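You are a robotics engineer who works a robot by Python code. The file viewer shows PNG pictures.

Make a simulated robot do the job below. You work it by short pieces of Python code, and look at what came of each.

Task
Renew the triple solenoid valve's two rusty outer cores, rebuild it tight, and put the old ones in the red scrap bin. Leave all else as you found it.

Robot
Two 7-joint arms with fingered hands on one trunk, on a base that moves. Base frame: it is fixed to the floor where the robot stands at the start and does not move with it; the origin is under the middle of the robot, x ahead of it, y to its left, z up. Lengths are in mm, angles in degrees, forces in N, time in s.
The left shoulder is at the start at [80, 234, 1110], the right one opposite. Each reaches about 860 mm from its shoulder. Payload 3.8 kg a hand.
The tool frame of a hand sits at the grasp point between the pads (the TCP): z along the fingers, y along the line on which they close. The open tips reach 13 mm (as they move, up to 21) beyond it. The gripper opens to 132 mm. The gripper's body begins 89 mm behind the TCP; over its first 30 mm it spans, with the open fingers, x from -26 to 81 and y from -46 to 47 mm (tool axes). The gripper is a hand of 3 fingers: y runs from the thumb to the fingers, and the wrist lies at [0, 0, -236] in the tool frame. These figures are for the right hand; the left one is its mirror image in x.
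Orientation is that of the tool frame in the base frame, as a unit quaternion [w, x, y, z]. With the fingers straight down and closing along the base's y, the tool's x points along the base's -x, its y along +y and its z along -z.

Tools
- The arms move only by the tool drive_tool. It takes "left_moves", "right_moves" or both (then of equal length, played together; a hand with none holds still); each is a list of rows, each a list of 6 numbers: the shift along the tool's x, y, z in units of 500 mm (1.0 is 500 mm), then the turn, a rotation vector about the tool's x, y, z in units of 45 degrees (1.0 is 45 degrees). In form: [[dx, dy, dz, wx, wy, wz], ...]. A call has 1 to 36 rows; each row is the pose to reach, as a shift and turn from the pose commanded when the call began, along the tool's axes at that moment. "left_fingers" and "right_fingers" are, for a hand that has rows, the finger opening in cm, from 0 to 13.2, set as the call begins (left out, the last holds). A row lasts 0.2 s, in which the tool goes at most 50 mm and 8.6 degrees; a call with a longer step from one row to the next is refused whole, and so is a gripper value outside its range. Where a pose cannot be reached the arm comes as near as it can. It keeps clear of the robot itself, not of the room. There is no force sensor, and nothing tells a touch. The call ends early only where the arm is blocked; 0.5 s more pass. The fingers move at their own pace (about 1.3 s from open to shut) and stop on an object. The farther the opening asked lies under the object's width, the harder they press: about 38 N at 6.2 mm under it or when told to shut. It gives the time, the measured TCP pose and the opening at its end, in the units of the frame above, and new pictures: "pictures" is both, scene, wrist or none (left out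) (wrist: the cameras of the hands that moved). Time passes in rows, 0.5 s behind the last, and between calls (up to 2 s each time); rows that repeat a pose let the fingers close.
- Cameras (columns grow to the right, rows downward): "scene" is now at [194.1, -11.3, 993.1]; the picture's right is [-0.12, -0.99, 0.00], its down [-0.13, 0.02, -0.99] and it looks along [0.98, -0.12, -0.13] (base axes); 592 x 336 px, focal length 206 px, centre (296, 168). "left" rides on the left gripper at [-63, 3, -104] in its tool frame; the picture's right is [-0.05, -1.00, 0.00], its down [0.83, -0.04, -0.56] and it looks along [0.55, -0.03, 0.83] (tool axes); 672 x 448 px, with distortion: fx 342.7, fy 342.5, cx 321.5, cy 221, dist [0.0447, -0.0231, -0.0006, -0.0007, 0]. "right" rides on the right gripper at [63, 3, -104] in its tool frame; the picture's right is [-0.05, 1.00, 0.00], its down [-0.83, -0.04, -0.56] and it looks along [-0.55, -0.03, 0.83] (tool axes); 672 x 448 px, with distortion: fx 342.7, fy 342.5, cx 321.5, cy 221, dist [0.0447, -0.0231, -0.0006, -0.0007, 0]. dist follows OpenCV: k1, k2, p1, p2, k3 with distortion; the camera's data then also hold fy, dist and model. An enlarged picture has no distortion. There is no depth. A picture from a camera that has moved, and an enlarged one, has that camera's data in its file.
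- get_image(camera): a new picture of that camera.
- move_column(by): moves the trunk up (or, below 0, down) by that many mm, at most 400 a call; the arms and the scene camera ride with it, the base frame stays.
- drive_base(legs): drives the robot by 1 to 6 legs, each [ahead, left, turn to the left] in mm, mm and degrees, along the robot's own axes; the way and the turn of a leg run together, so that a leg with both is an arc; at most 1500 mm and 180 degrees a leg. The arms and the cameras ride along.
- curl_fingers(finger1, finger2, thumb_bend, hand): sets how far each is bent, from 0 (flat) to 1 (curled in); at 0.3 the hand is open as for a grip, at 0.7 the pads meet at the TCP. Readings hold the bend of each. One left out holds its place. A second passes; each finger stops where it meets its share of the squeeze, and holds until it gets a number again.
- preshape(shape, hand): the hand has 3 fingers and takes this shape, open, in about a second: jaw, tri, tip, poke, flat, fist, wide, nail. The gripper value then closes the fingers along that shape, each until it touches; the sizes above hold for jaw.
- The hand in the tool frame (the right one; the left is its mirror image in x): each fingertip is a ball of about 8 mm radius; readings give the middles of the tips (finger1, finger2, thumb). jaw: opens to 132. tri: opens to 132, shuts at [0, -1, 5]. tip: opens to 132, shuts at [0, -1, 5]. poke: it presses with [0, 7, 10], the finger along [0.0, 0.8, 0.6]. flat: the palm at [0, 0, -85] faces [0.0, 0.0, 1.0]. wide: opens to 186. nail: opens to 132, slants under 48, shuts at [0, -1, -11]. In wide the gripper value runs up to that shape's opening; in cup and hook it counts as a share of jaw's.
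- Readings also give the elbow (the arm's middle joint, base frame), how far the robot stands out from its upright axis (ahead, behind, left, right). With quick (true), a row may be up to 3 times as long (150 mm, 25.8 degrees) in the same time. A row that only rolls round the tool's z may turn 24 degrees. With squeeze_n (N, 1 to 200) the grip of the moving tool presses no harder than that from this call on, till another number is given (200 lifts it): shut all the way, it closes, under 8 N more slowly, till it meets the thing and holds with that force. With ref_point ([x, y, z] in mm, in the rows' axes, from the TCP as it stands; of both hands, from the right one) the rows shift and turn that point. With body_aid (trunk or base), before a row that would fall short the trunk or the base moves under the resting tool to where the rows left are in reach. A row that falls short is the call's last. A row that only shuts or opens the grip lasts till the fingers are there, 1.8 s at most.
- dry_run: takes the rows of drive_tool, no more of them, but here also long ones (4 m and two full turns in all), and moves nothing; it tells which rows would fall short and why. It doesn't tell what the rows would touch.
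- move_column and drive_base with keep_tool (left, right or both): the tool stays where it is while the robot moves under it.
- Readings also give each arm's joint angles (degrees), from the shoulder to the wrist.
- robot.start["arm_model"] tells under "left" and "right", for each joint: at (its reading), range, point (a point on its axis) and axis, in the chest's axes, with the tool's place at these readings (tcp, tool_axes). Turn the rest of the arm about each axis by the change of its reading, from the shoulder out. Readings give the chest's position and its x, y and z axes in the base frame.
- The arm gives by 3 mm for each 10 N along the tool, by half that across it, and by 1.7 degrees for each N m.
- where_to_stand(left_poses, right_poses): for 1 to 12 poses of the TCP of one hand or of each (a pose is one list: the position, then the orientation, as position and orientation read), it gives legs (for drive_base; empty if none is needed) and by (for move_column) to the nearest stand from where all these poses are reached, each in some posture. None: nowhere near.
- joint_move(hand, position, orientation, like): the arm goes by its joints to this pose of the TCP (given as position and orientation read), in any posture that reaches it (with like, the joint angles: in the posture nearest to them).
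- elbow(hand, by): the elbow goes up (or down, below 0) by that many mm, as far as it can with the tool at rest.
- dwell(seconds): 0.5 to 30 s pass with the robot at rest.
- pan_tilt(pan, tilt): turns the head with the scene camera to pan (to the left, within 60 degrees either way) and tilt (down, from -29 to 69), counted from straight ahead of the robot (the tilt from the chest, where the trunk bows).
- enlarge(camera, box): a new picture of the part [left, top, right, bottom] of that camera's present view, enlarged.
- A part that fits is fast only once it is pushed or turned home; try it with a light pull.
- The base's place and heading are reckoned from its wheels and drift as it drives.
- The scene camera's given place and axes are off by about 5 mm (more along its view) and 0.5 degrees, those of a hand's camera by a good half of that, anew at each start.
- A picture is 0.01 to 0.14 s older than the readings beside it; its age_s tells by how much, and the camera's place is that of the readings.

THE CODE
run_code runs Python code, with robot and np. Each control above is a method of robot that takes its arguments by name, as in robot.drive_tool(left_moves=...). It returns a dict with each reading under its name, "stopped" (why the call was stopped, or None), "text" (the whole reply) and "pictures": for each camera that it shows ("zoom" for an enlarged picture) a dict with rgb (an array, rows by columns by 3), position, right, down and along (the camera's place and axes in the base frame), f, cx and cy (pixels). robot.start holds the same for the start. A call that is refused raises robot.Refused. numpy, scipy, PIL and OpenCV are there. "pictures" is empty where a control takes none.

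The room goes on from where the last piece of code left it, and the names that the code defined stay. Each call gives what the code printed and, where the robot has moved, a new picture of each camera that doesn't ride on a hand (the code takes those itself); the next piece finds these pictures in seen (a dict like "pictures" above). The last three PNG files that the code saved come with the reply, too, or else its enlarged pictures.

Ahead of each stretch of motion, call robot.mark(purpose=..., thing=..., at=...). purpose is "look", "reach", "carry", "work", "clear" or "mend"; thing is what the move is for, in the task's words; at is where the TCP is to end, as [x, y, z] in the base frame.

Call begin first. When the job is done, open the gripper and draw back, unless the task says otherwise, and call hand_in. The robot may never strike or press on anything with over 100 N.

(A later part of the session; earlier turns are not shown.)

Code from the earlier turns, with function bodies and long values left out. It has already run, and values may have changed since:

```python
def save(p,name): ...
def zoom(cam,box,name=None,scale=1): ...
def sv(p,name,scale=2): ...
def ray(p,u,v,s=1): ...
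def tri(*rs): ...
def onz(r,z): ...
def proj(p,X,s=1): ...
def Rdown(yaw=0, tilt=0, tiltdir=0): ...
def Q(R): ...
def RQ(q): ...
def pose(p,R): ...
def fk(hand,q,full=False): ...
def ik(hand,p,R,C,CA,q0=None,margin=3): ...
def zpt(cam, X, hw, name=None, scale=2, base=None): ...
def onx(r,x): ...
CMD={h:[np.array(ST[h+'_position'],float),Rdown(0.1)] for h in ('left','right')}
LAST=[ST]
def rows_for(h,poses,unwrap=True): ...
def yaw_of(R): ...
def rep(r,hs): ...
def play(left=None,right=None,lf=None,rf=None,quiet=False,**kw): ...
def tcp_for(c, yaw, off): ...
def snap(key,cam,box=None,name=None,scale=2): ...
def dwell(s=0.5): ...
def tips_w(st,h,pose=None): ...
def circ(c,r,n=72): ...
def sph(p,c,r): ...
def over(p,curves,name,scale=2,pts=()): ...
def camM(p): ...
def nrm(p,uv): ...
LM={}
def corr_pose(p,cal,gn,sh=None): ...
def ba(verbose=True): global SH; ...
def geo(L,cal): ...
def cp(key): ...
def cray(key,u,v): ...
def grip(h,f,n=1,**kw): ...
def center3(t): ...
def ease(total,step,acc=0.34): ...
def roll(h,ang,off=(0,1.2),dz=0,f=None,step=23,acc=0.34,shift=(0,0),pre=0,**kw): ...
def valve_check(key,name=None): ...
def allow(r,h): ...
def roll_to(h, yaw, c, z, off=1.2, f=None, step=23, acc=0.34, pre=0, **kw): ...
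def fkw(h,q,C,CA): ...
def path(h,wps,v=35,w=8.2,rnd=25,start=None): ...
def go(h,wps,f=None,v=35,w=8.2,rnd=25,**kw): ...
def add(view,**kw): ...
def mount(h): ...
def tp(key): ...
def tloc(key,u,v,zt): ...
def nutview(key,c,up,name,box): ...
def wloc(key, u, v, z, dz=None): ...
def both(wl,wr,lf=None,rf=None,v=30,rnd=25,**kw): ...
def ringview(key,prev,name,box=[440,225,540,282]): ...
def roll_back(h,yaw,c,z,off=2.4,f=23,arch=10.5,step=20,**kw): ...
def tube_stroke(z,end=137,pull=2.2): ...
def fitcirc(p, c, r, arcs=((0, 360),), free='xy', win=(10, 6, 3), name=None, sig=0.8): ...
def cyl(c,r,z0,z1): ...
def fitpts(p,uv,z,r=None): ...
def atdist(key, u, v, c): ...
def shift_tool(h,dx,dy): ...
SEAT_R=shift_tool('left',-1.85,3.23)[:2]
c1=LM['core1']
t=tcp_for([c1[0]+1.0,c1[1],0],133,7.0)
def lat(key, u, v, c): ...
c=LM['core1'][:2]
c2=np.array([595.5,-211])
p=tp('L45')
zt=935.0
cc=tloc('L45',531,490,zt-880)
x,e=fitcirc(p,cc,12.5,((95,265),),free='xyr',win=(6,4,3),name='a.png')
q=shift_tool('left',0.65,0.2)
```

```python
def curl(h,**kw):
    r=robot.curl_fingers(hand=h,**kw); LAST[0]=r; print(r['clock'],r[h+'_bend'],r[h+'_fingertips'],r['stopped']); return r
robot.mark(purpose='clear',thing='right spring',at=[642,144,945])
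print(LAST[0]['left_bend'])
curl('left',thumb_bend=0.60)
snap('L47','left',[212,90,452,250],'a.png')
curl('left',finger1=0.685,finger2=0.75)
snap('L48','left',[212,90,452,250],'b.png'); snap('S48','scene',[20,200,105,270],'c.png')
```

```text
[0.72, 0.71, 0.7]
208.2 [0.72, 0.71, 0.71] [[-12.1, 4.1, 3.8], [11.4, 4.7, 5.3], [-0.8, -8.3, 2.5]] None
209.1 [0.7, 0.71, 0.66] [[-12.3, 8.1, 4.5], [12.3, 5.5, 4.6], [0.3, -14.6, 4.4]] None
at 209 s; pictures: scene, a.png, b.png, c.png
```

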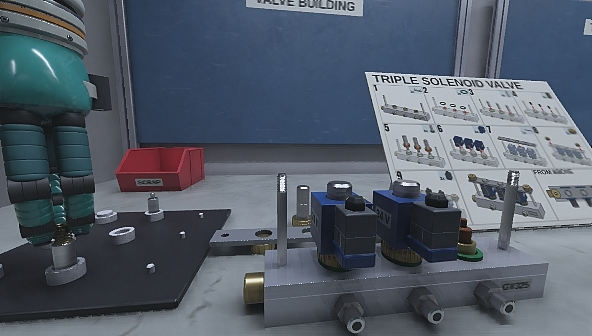

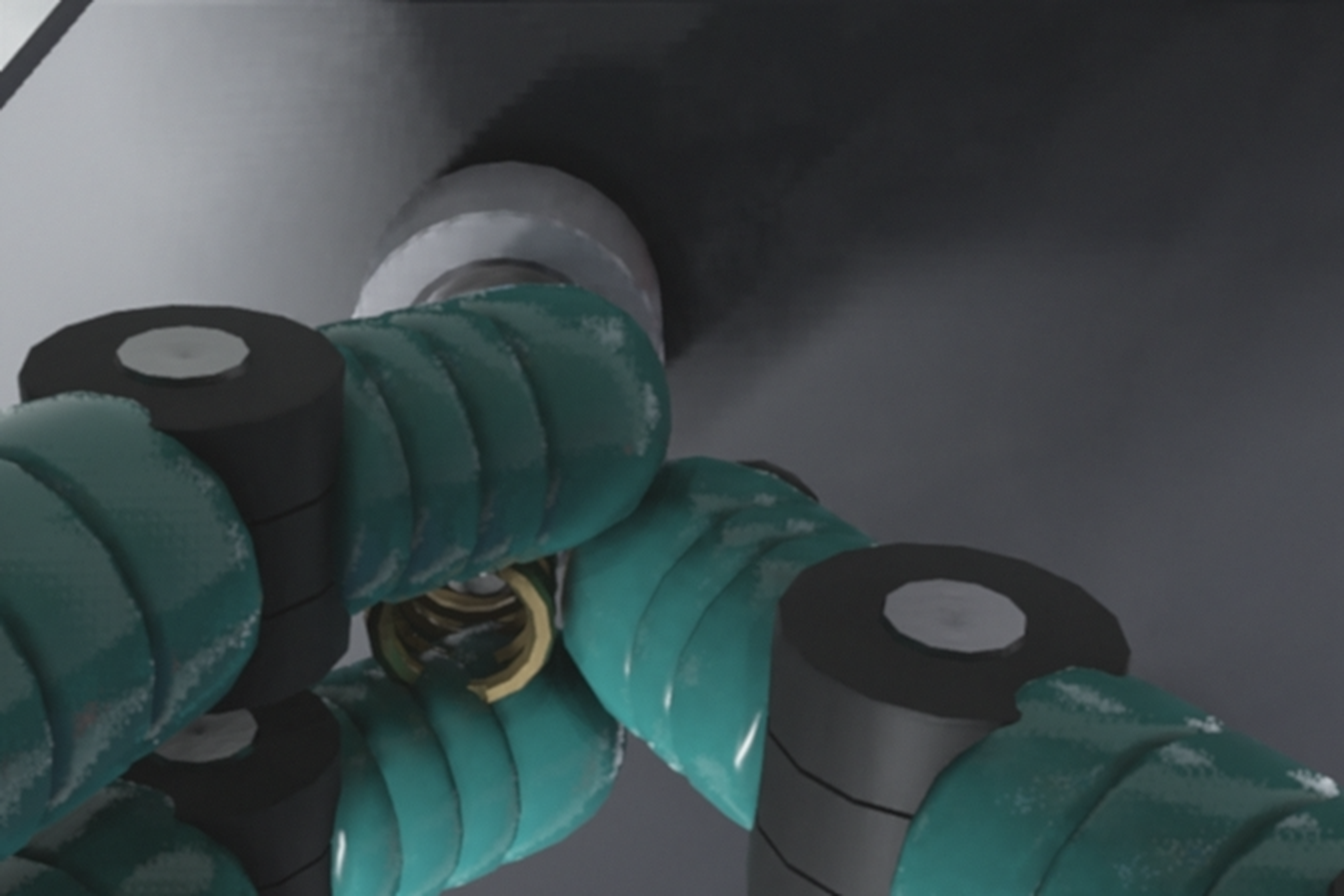

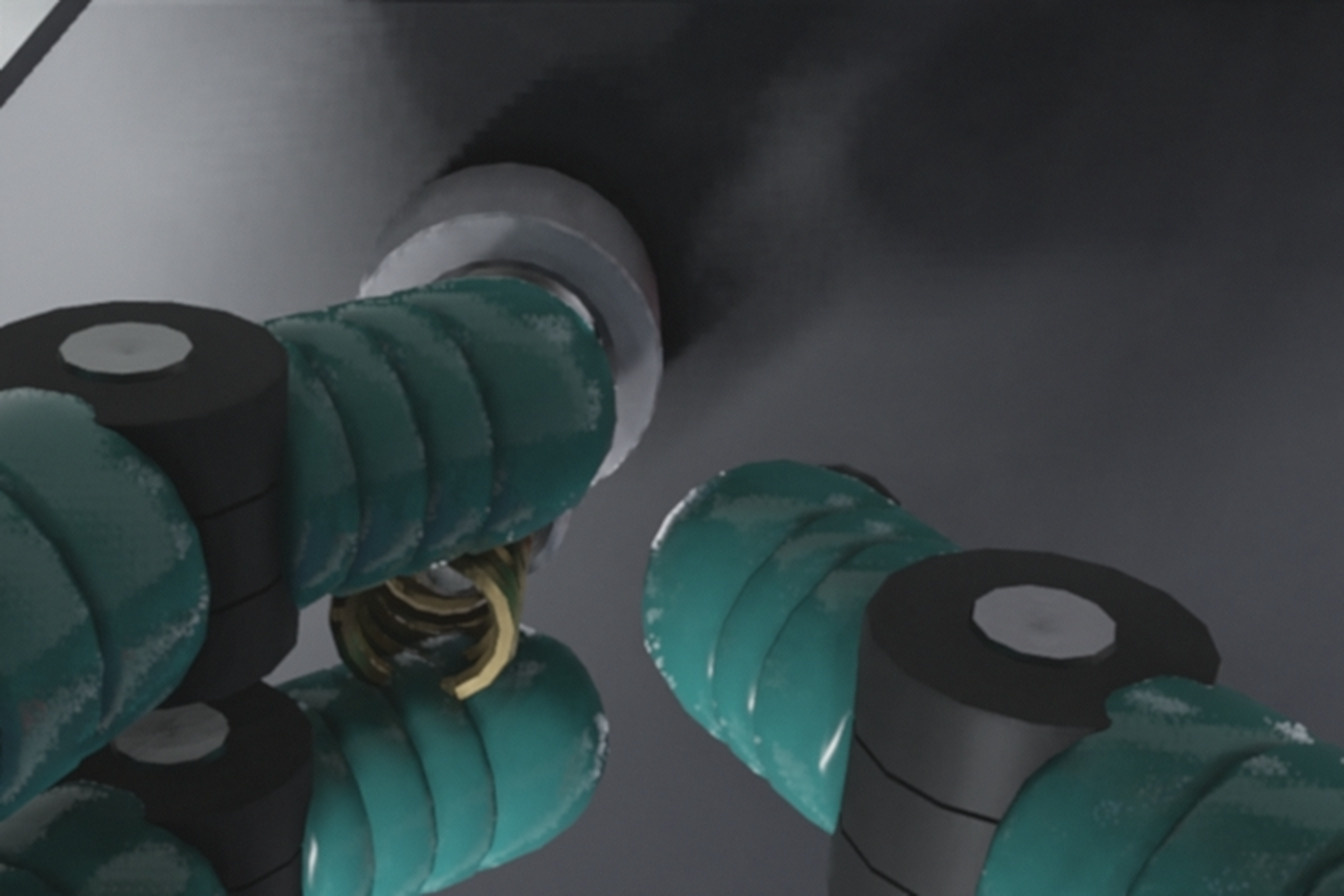

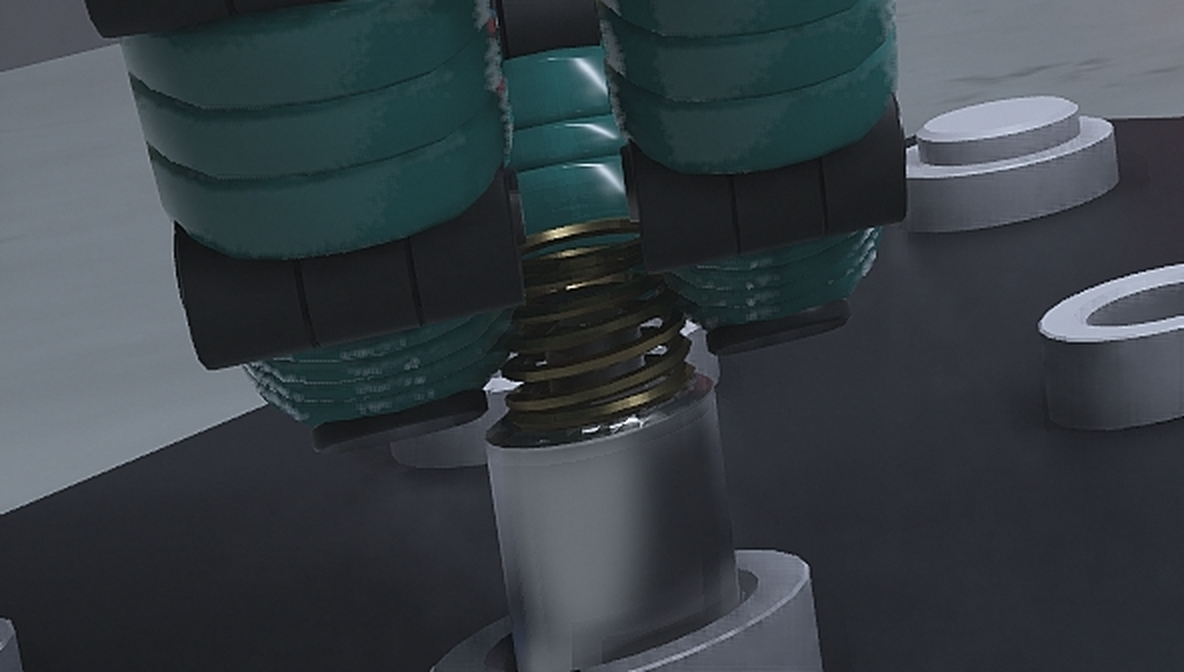

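```python
snap('L49','left',[212,90,452,250],'a.png')
print(tloc('L46',438,620,-2.2),tloc('L48',422,622,-2.2))
q=shift_tool('left',0,-1.0)
r=play(left=[(q,CMD['left'][1])],squeeze_n=200); print(r['left_bend'])
snap('L50','left',[212,90,452,250],'b.png'); snap('S50','scene',[20,200,105,270],'c.png')
```

```text
[ 0.03  7.91 -2.2 ] [ 0.22  8.87 -2.2 ]
left t 209.6 pos [640.6 145.9 916.2] err [-1.77  0.89 -0.2 ] rot err [-0.11  0.05 -0.13] yaw 133.0 w 15.5 tips [[-11.6, 9.2, 5.5], [12.3, 5.5, 4.6], [-0.1, -19.1, 3.8]] q [119.0, 75.7, -86.2, 126.8, -77.9, 80.0, 118.4]
[0.69, 0.71, 0.64]
at 210 s; pictures: scene, a.png, b.png, c.png
```

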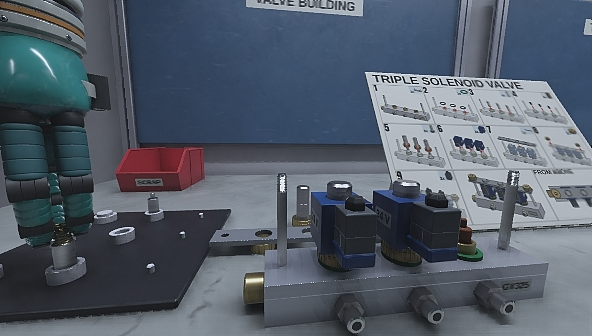

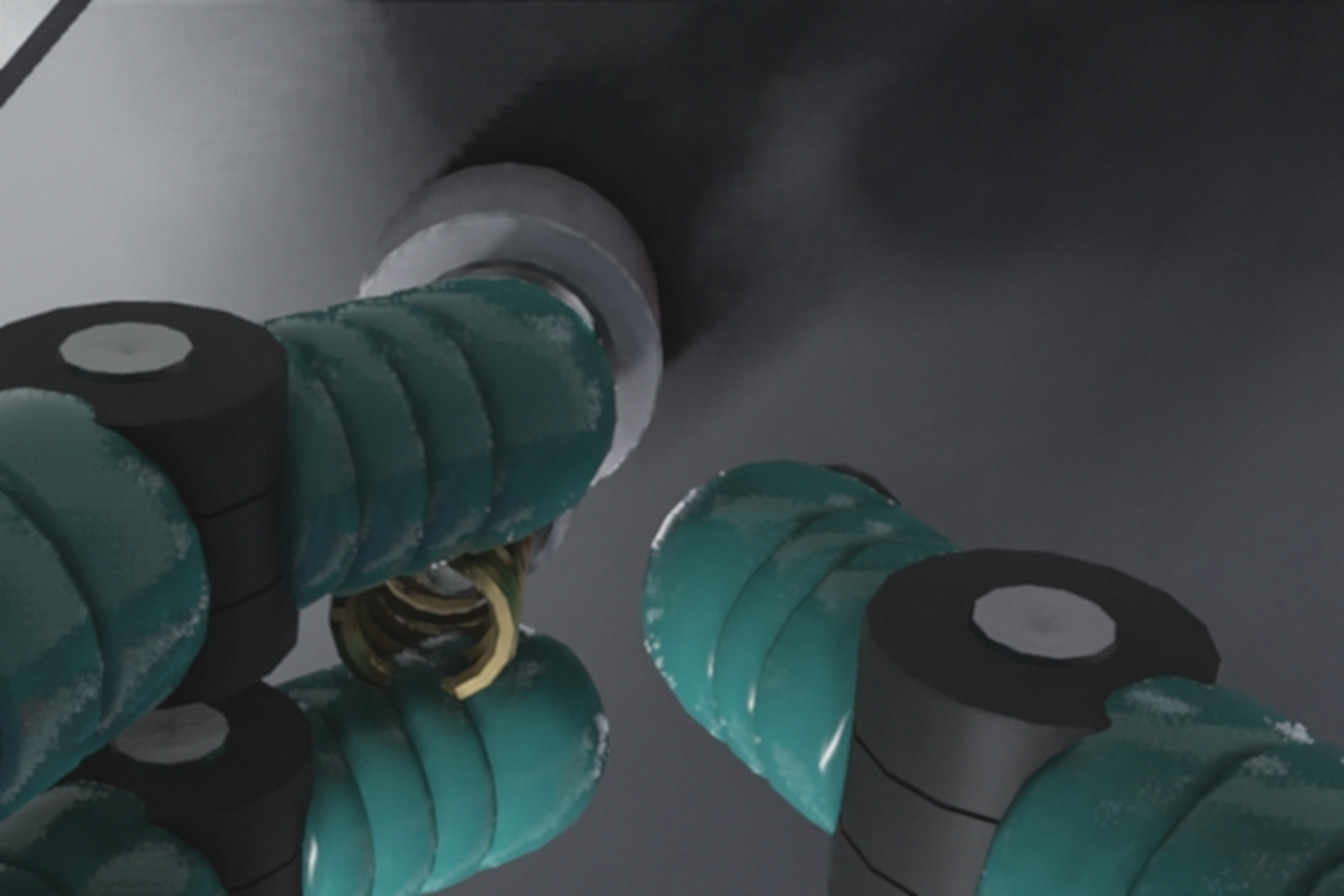

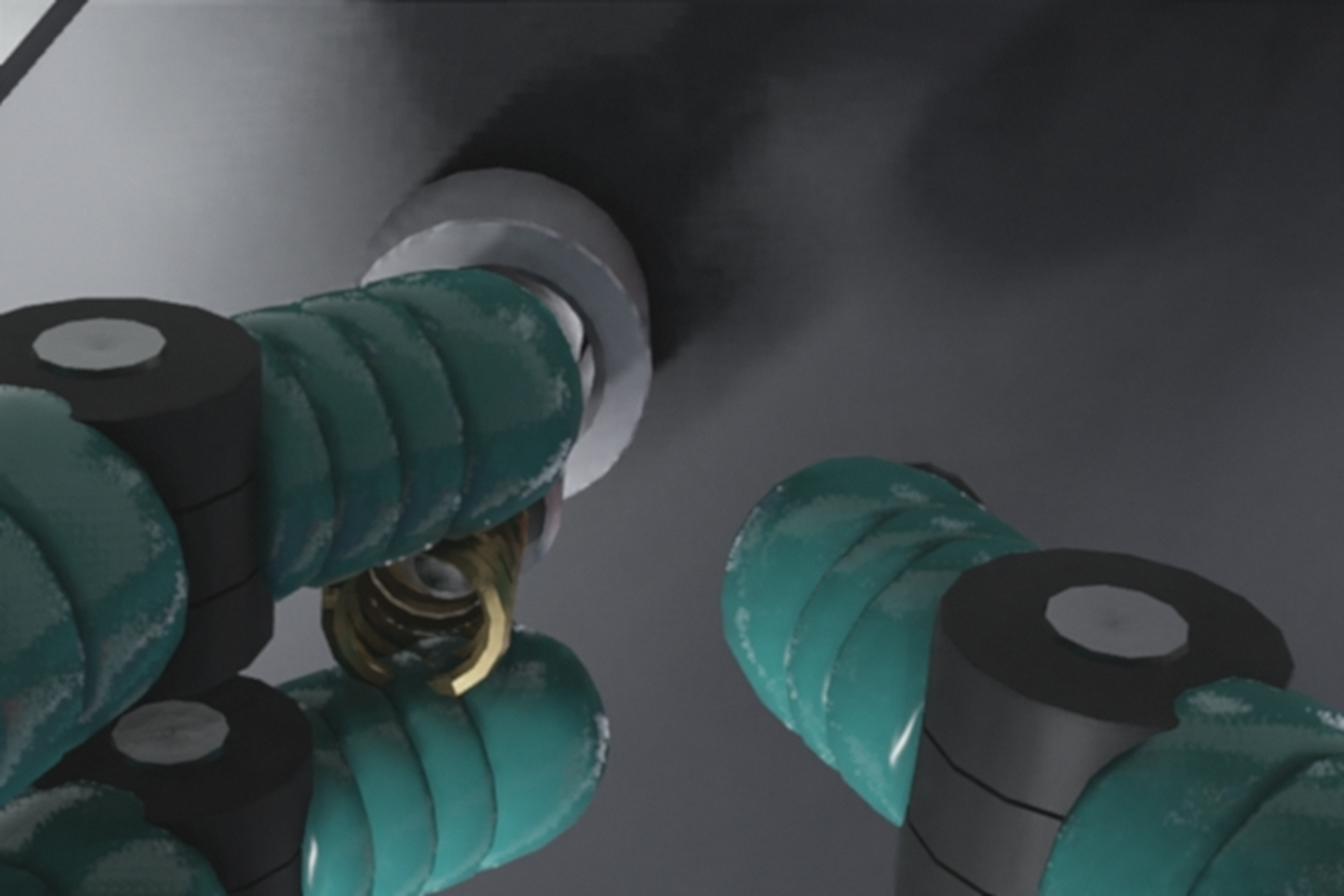

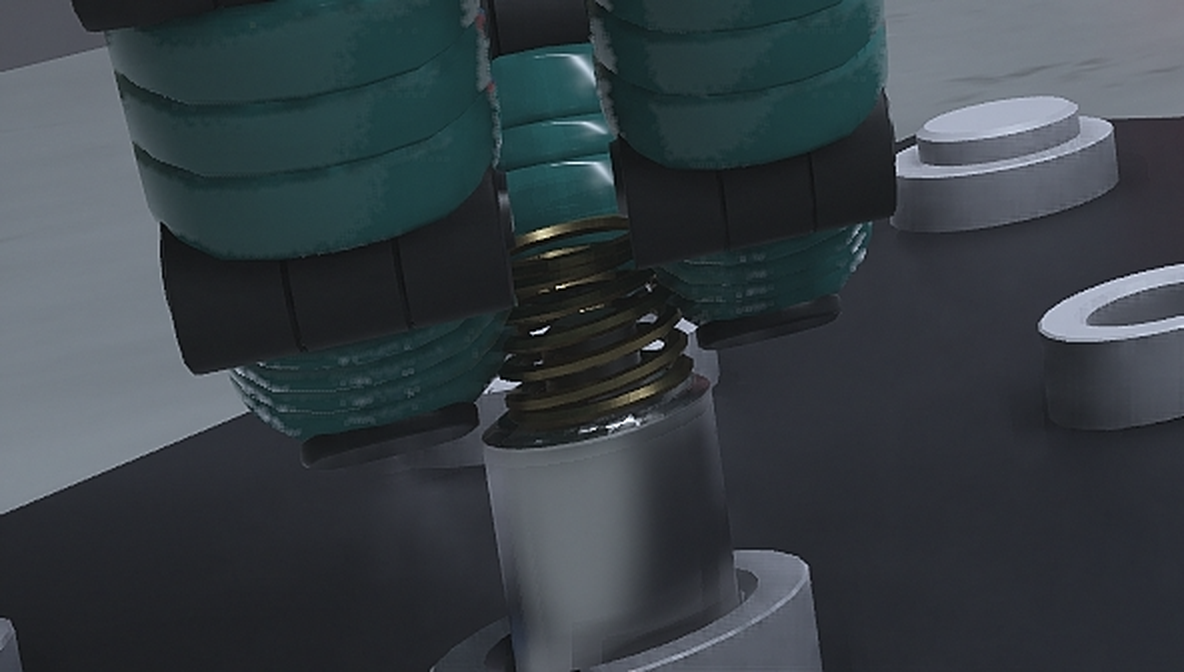

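```python
curl('left',finger1=0.62,finger2=0.735)
snap('L51','left',[212,90,452,250],'b.png'); snap('S51','scene',[20,200,105,270],'c.png')
```

```text
210.7 [0.62, 0.73, 0.6] [[-12.0, 21.6, 5.5], [11.3, 2.2, 0.5], [-0.2, -24.4, 3.8]] None
at 211 s; pictures: scene, b.png, c.png
```

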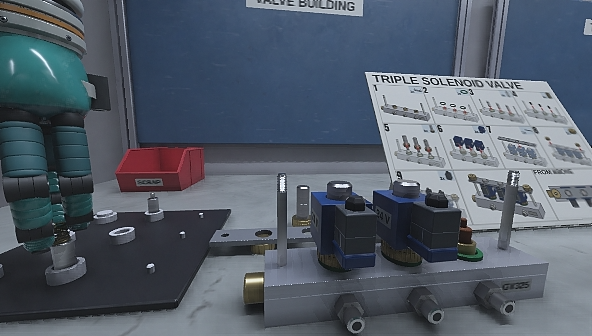

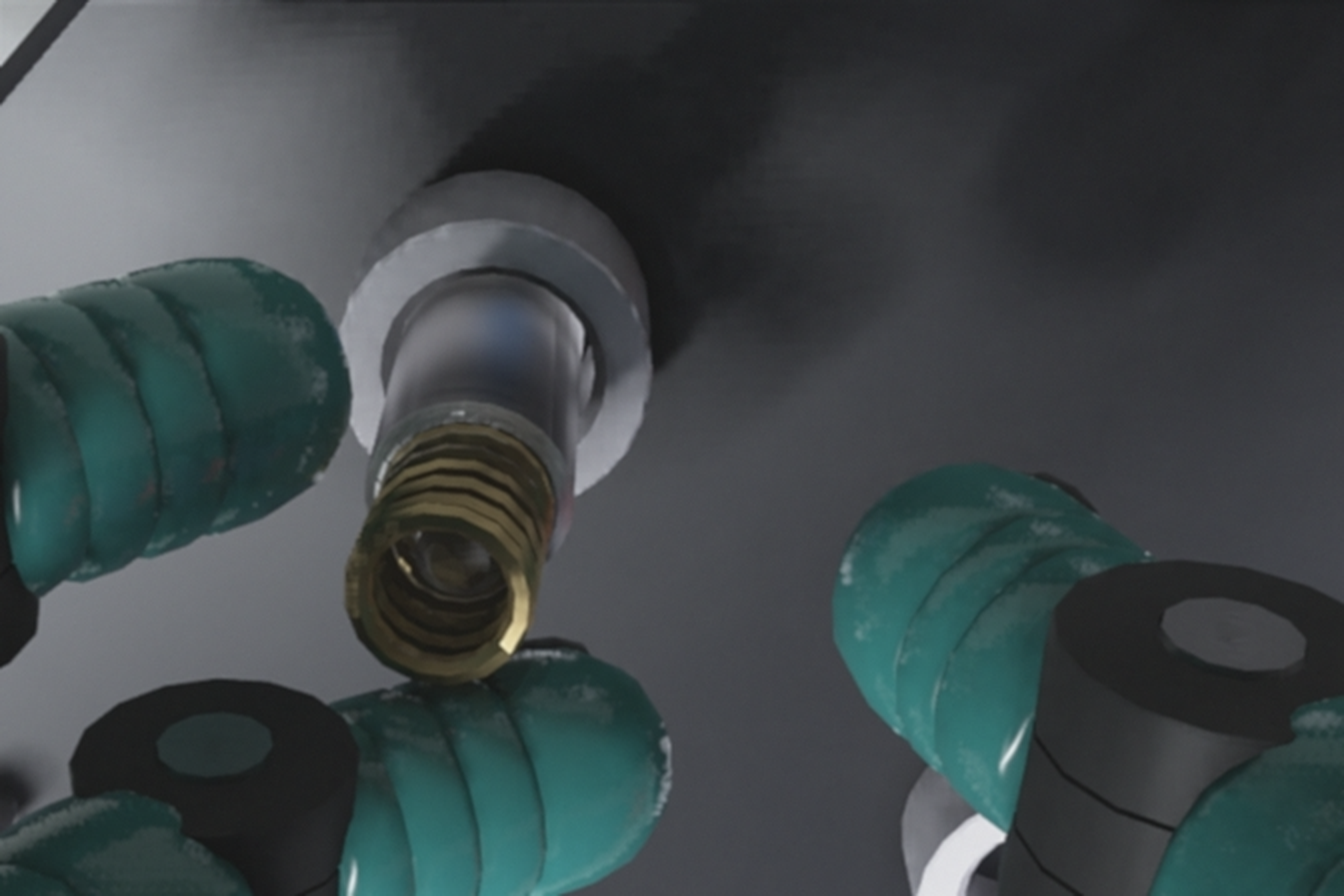

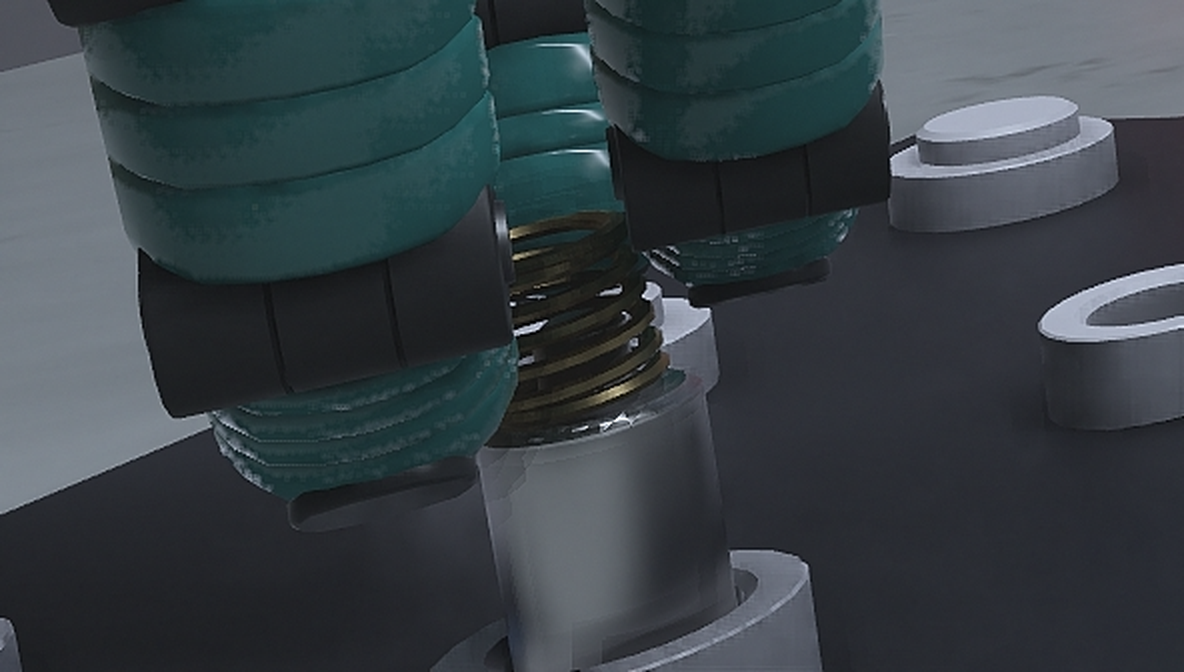

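```python
q=shift_tool('left',3.5,0.5)
r=go('left',[(q,133),(q+[0,0,28],133)],v=[3.5,12],rnd=2,quiet=True)
snap('S52','scene',[20,200,105,270],'c.png')
robot.mark(purpose='reach',thing='rusty right core',at=[602,-212,918])
t=tcp_for([SEAT_R[0],SEAT_R[1],0],90,3.2)
r=go('left',[([q[0],q[1],1005],128),([t[0],t[1],1005],90),([t[0],t[1],942],90)],v=[25,38,20],rnd=25,f=22)
snap('L53','left',[212,90,452,250],'a.png'); snap('S53','scene',[420,165,560,275],'b.png')
```

```text
left t 215.8 pos [ 603.1 -211.2  941.6] err [ 0.33  1.15 -0.4 ] rot err [ 0.16 -0.16  0.  ] yaw 90.0 w 21.4 tips [[-12.4, 19.0, 4.7], [12.5, 19.7, 4.9], [0.0, -19.7, 4.1]] q [132.4, 12.9, -81.2, 82.3, -73.2, 83.8, 96.6]
at 216 s; pictures: scene, c.png, a.png, b.png
```

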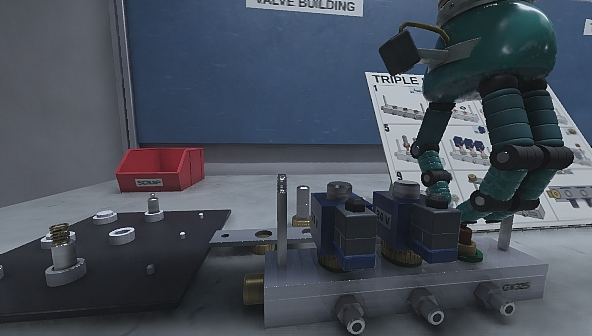

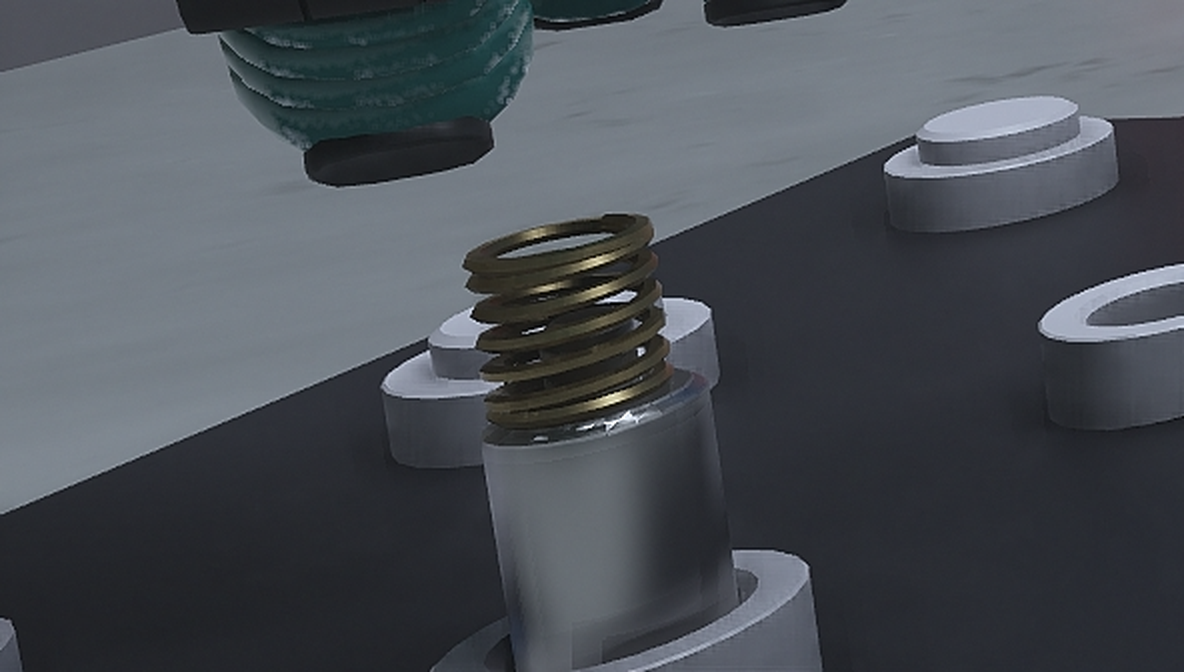

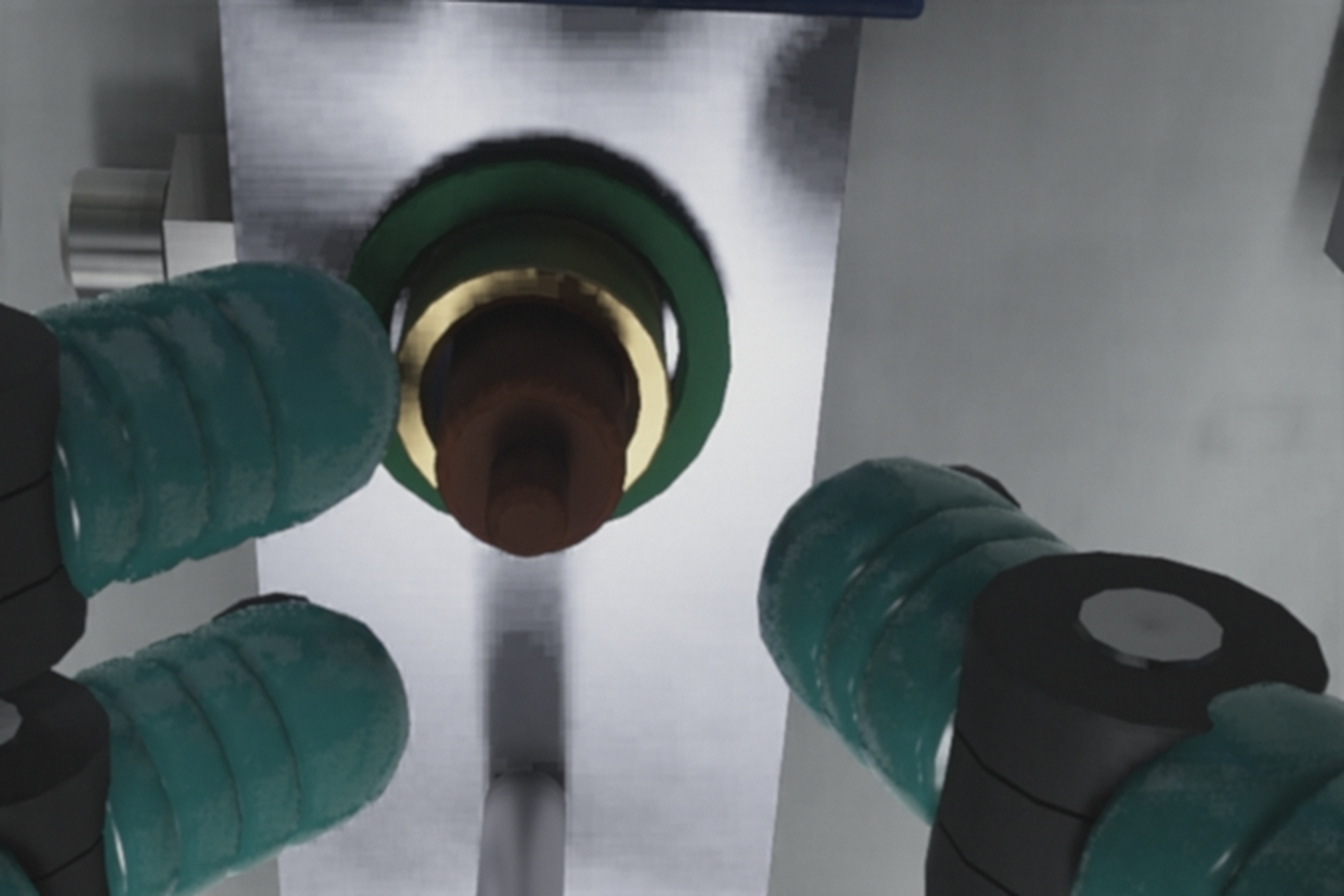

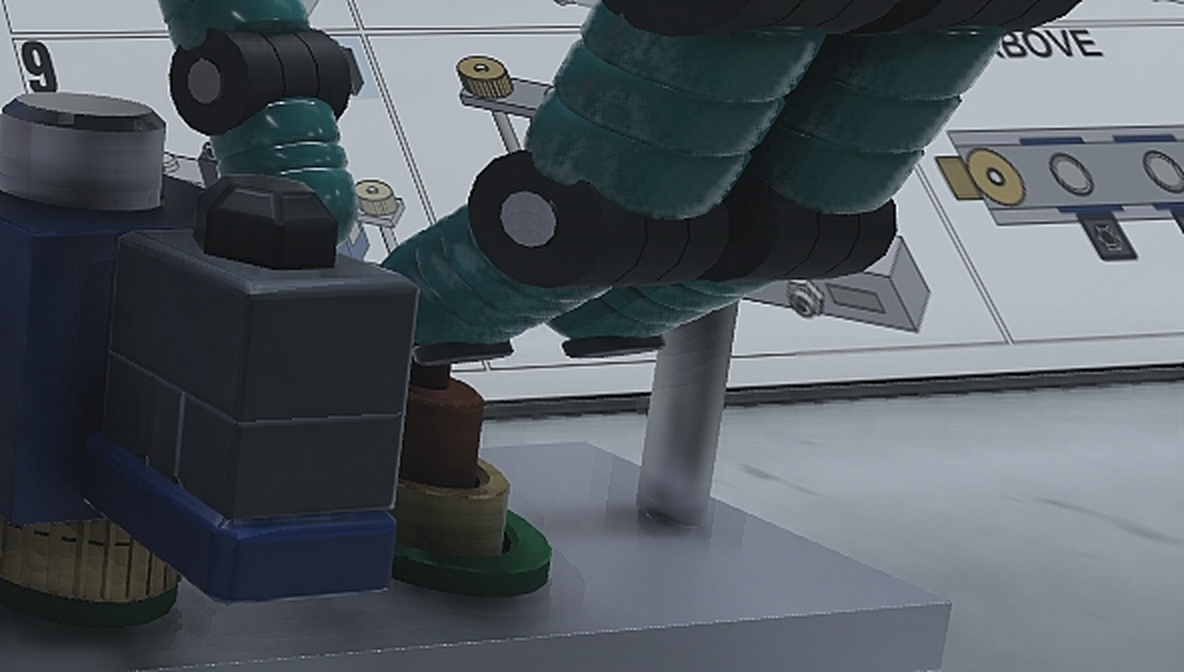

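```python
print('nail',atdist('S53',440,363,[585,-201]))
p=tp('L53'); zt=941.2
cb,e=fitcirc(p,tloc('L53',533,400,zt-902.5),10.7,((60,300),),free='xyr',win=(6,4,3)); print('boss',cb,e)
cc,e=fitcirc(p,tloc('L53',531,468,zt-913.5),7,((-80,80),),free='xyr',win=(6,4,3)); print('core',cc,e)
SEAT_R=shift_tool('left',cb[0],cb[1])[:2]; print(SEAT_R)
q=shift_tool('left',cc[0],cc[1]-3.2)
r=go('left',[([q[0],q[1],928],90),([q[0],q[1],918.0],90)],v=[9,6],rnd=3)
robot.mark(purpose='work',thing='rusty right core',at=[603,-212,918])
r=grip('left',0,squeeze_n=8); print(center3(r['left_fingertips']))
snap('L54','left',[212,90,452,250],'a.png'); snap('S54','scene',[425,195,535,275],'b.png')
```

```text
nail [ 584.6  -201.37  925.29]
boss [ 3.7   3.72 38.7  10.82] 0.23
core [ 4.42  3.31 27.7   7.09] 0.28
[ 599.05 -216.05]
left t 217.1 pos [ 600.8 -214.4  917.5] err [-1.86  2.37 -0.5 ] rot err [ 0.16 -0.16  0.  ] yaw 90.0 w 21.4 tips [[-12.4, 19.0, 4.7], [12.5, 19.7, 4.9], [0.0, -19.7, 4.1]] q [130.8, 11.4, -82.8, 82.3, -74.9, 81.8, 97.3]
left t 218.4 pos [ 600.5 -214.4  917.8] err [-2.16  2.37 -0.2 ] rot err [ 0.16 -0.16  0.  ] yaw 90.0 w 3.1 tips [[-12.4, 12.8, 5.6], [11.6, 10.5, 6.1], [0.3, -10.2, 4.3]] q [130.8, 11.4, -82.8, 82.3, -74.9, 81.8, 97.3]
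(array([-1.13,  4.02]), np.float64(14.28771021927345))
at 218 s; pictures: scene, a.png, b.png
```

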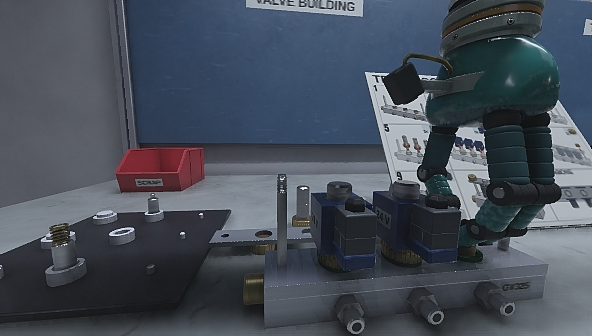

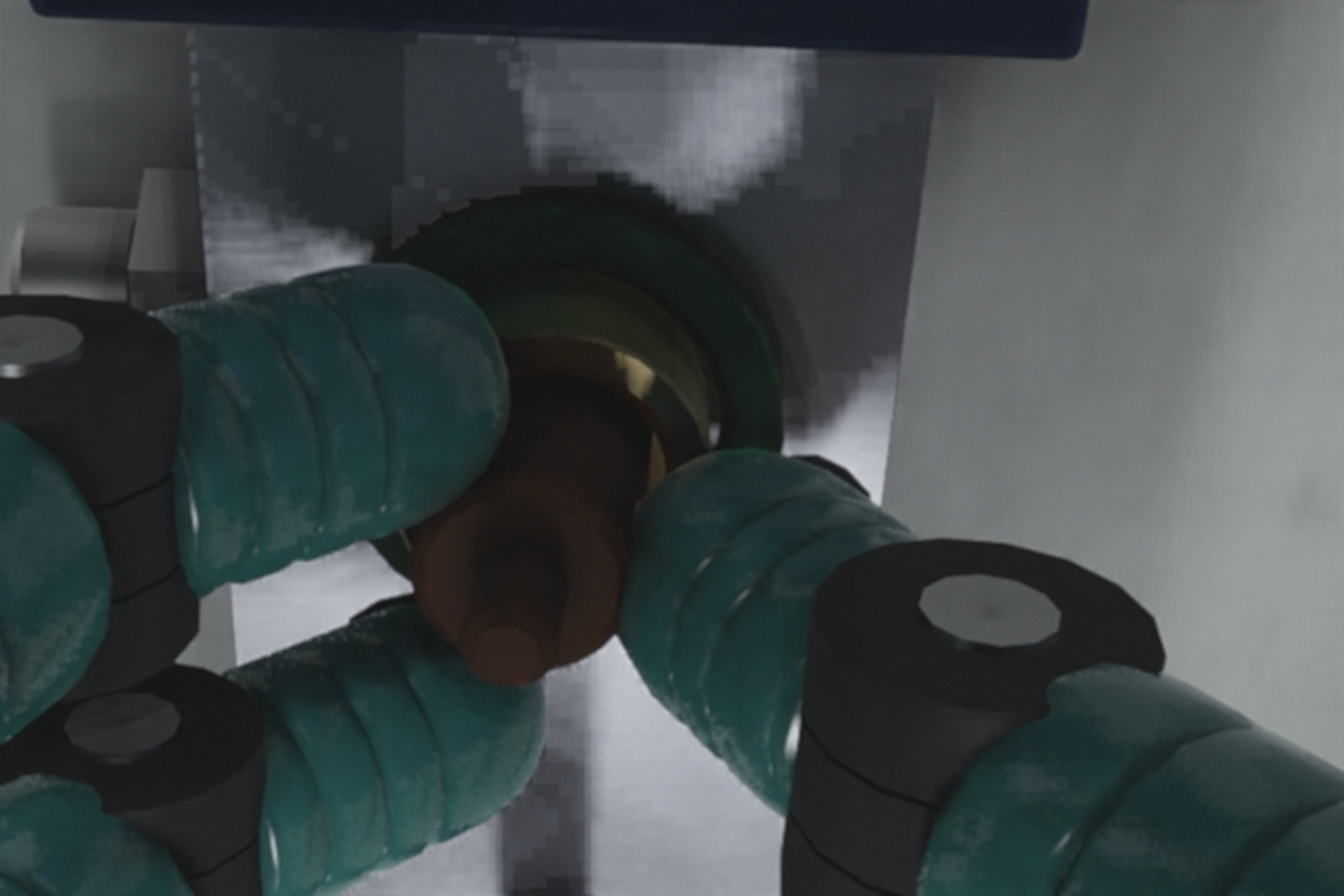

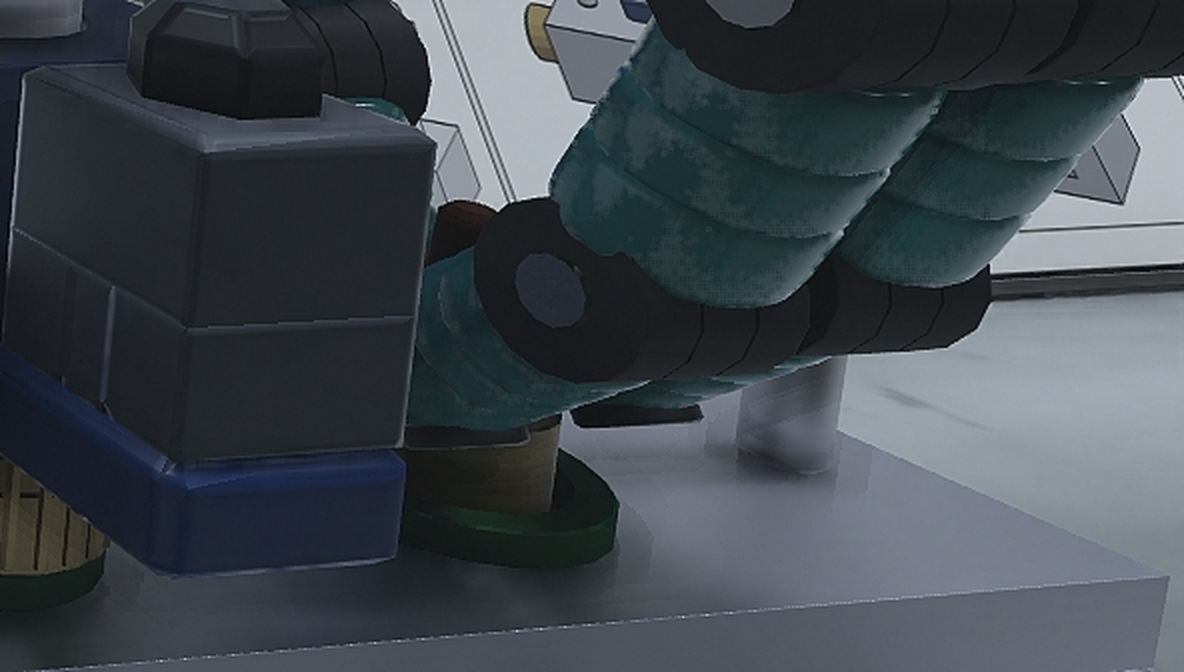

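```python
for n,uv,x in (('lipL',(208,385),990),('lipR',(797,385),990)): print(n,onx(cray('SZ3',*uv),x))
print('topL front',tri(cray('SZ3',287,164),cray('S2x',243,531)),'topR front',tri(cray('SZ3',836,183),cray('S2x',722,535)),'back R',tri(cray('SZ3',948,155),cray('S2x',873,520)),'back L',tri(cray('SZ3',493,152),cray('S2x',499,518)))
robot.mark(purpose='carry',thing='rusty right core',at=[1045,260,905])
p0=CMD['left'][0].copy()
r=go('left',[(p0+[0,0,26],90),(p0+[0,0,62],90)],v=[6,14],rnd=3)
snap('L55','left',[212,60,452,220],'a.png'); snap('S55','scene',[420,130,560,275],'b.png')
P=path('left',[([p0[0],p0[1],1018],88),([850,170,1020],30,20,0),([1020,260,990],0,40,0),([1045,260,905],0,40,0)],v=[20,42,40,20],rnd=25); print(len(P))
print(robot.dry_run(left_moves=rows_for('left',P))['text'])
```

```text
lipL [990.   336.32 910.83]
lipR [990.   188.93 910.22]
topL front (array([1040.17,  334.2 ,  966.43]), [0.17, 0.17]) topR front (array([1030.74,  186.69,  964.08]), [1.75, 1.75]) back R (array([1183.24,  187.26,  966.37]), [0.06, 0.06]) back L (array([1184.42,  330.52,  966.52]), [0.09, 0.09])
left t 220.4 pos [ 602.2 -216.7  980.1] err [-0.46  0.07  0.1 ] rot err [ 0.16 -0.16  0.  ] yaw 90.0 w 2.5 tips [[-12.4, 12.8, 5.6], [12.0, 5.5, 4.3], [-0.1, -8.7, 3.5]] q [135.7, 12.7, -78.4, 79.1, -70.4, 87.4, 95.2]
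23
every row is in reach
left fingertips at the last pose, as now bent (base frame): [[1058.0, 274.0, 908.0], [1039.0, 267.0, 894.0], [1048.0, 252.0, 901.0]]
at 220 s; pictures: scene, a.png, b.png
```

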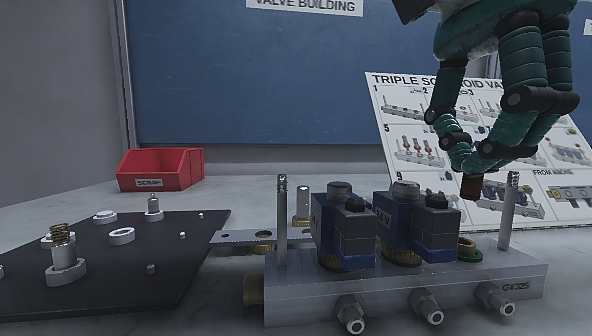

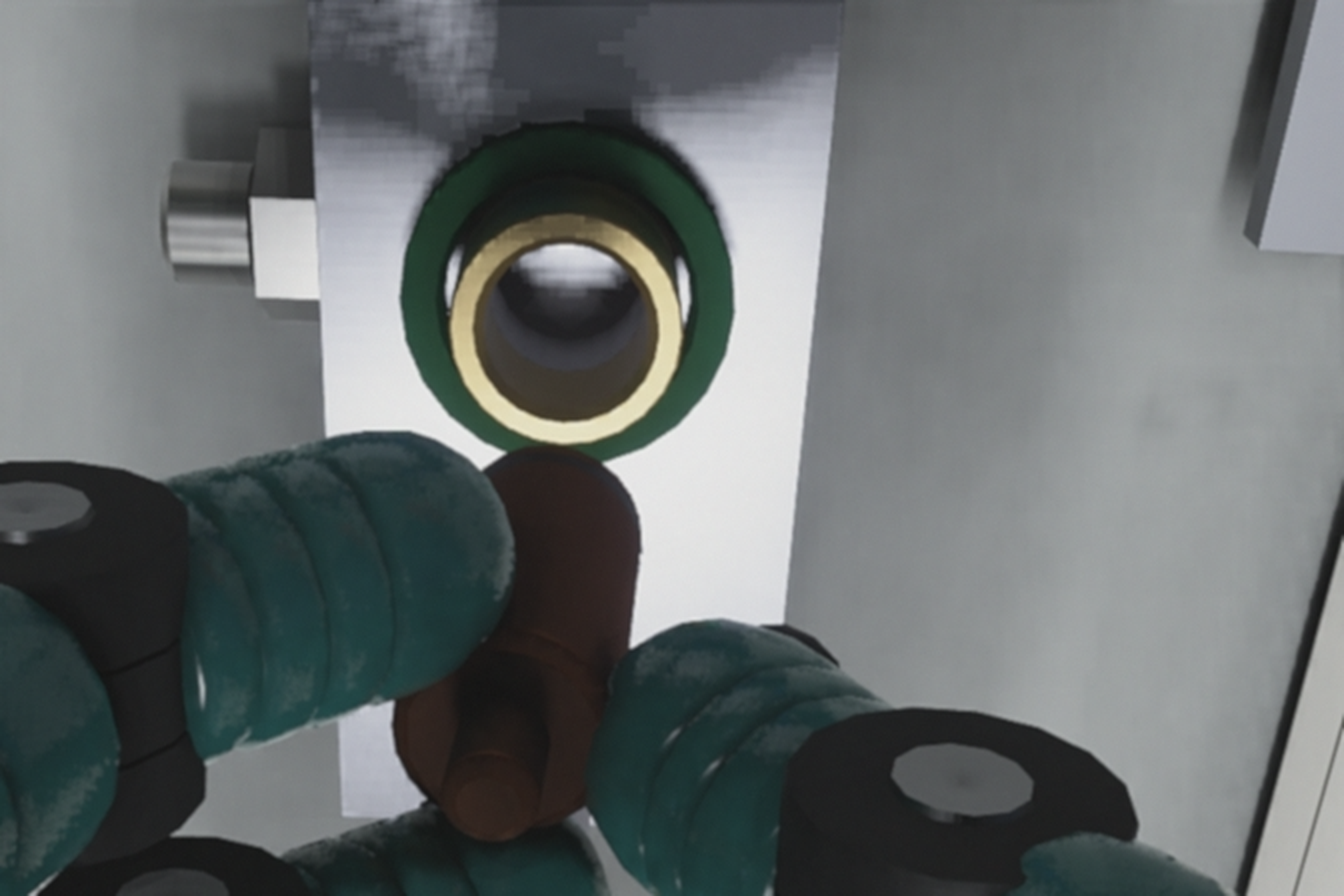

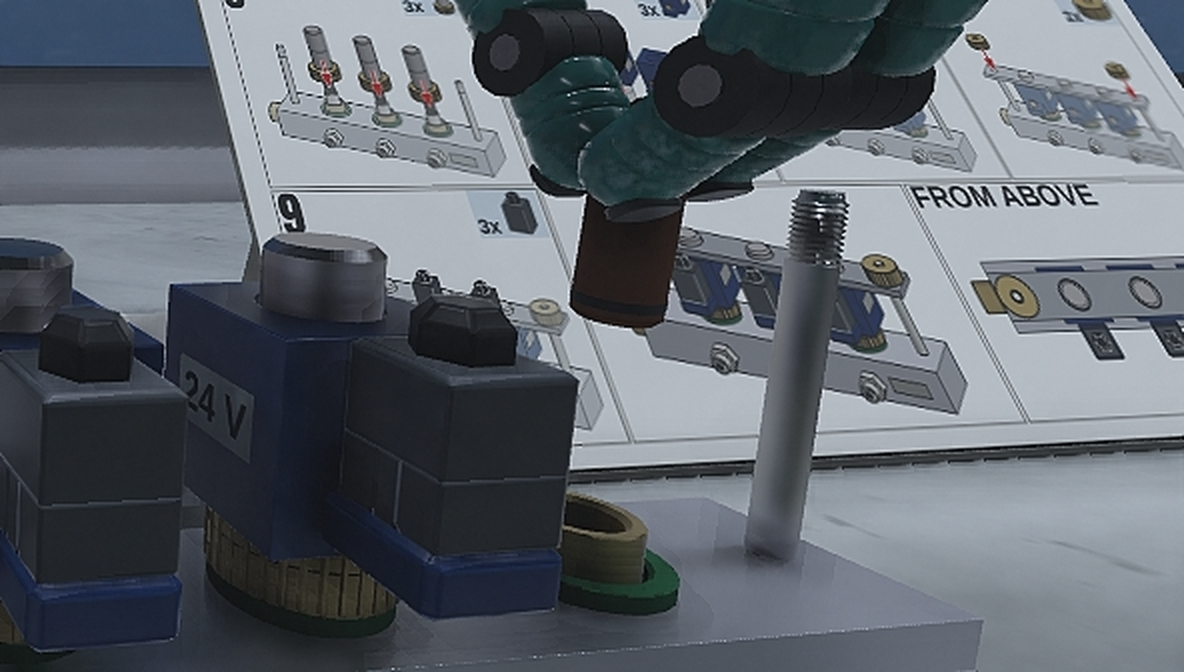

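```python
r=go('left',[([p0[0],p0[1],1012],88),([850,170,1020],30,20,0),([1010,261,990],0,40,0),([1022,261,965],0,40,0)],v=[20,42,40,20],rnd=25)
snap('L56','left',None,'a.png'); snap('S56','scene',[80,100,240,200],'b.png')
```

```text
left t 224.8 pos [1020.7  261.4  963.4] err [-1.3  0.4 -1.6] rot err [-0.07 -0.13 -0.15] yaw 0.0 w 2.0 tips [[-11.8, 12.5, 6.2], [12.0, 5.5, 4.3], [-0.1, -7.2, 4.3]] q [109.2, 61.7, -80.1, 65.4, -103.2, 53.7, -54.7]
at 225 s; pictures: scene, a.png, b.png
```

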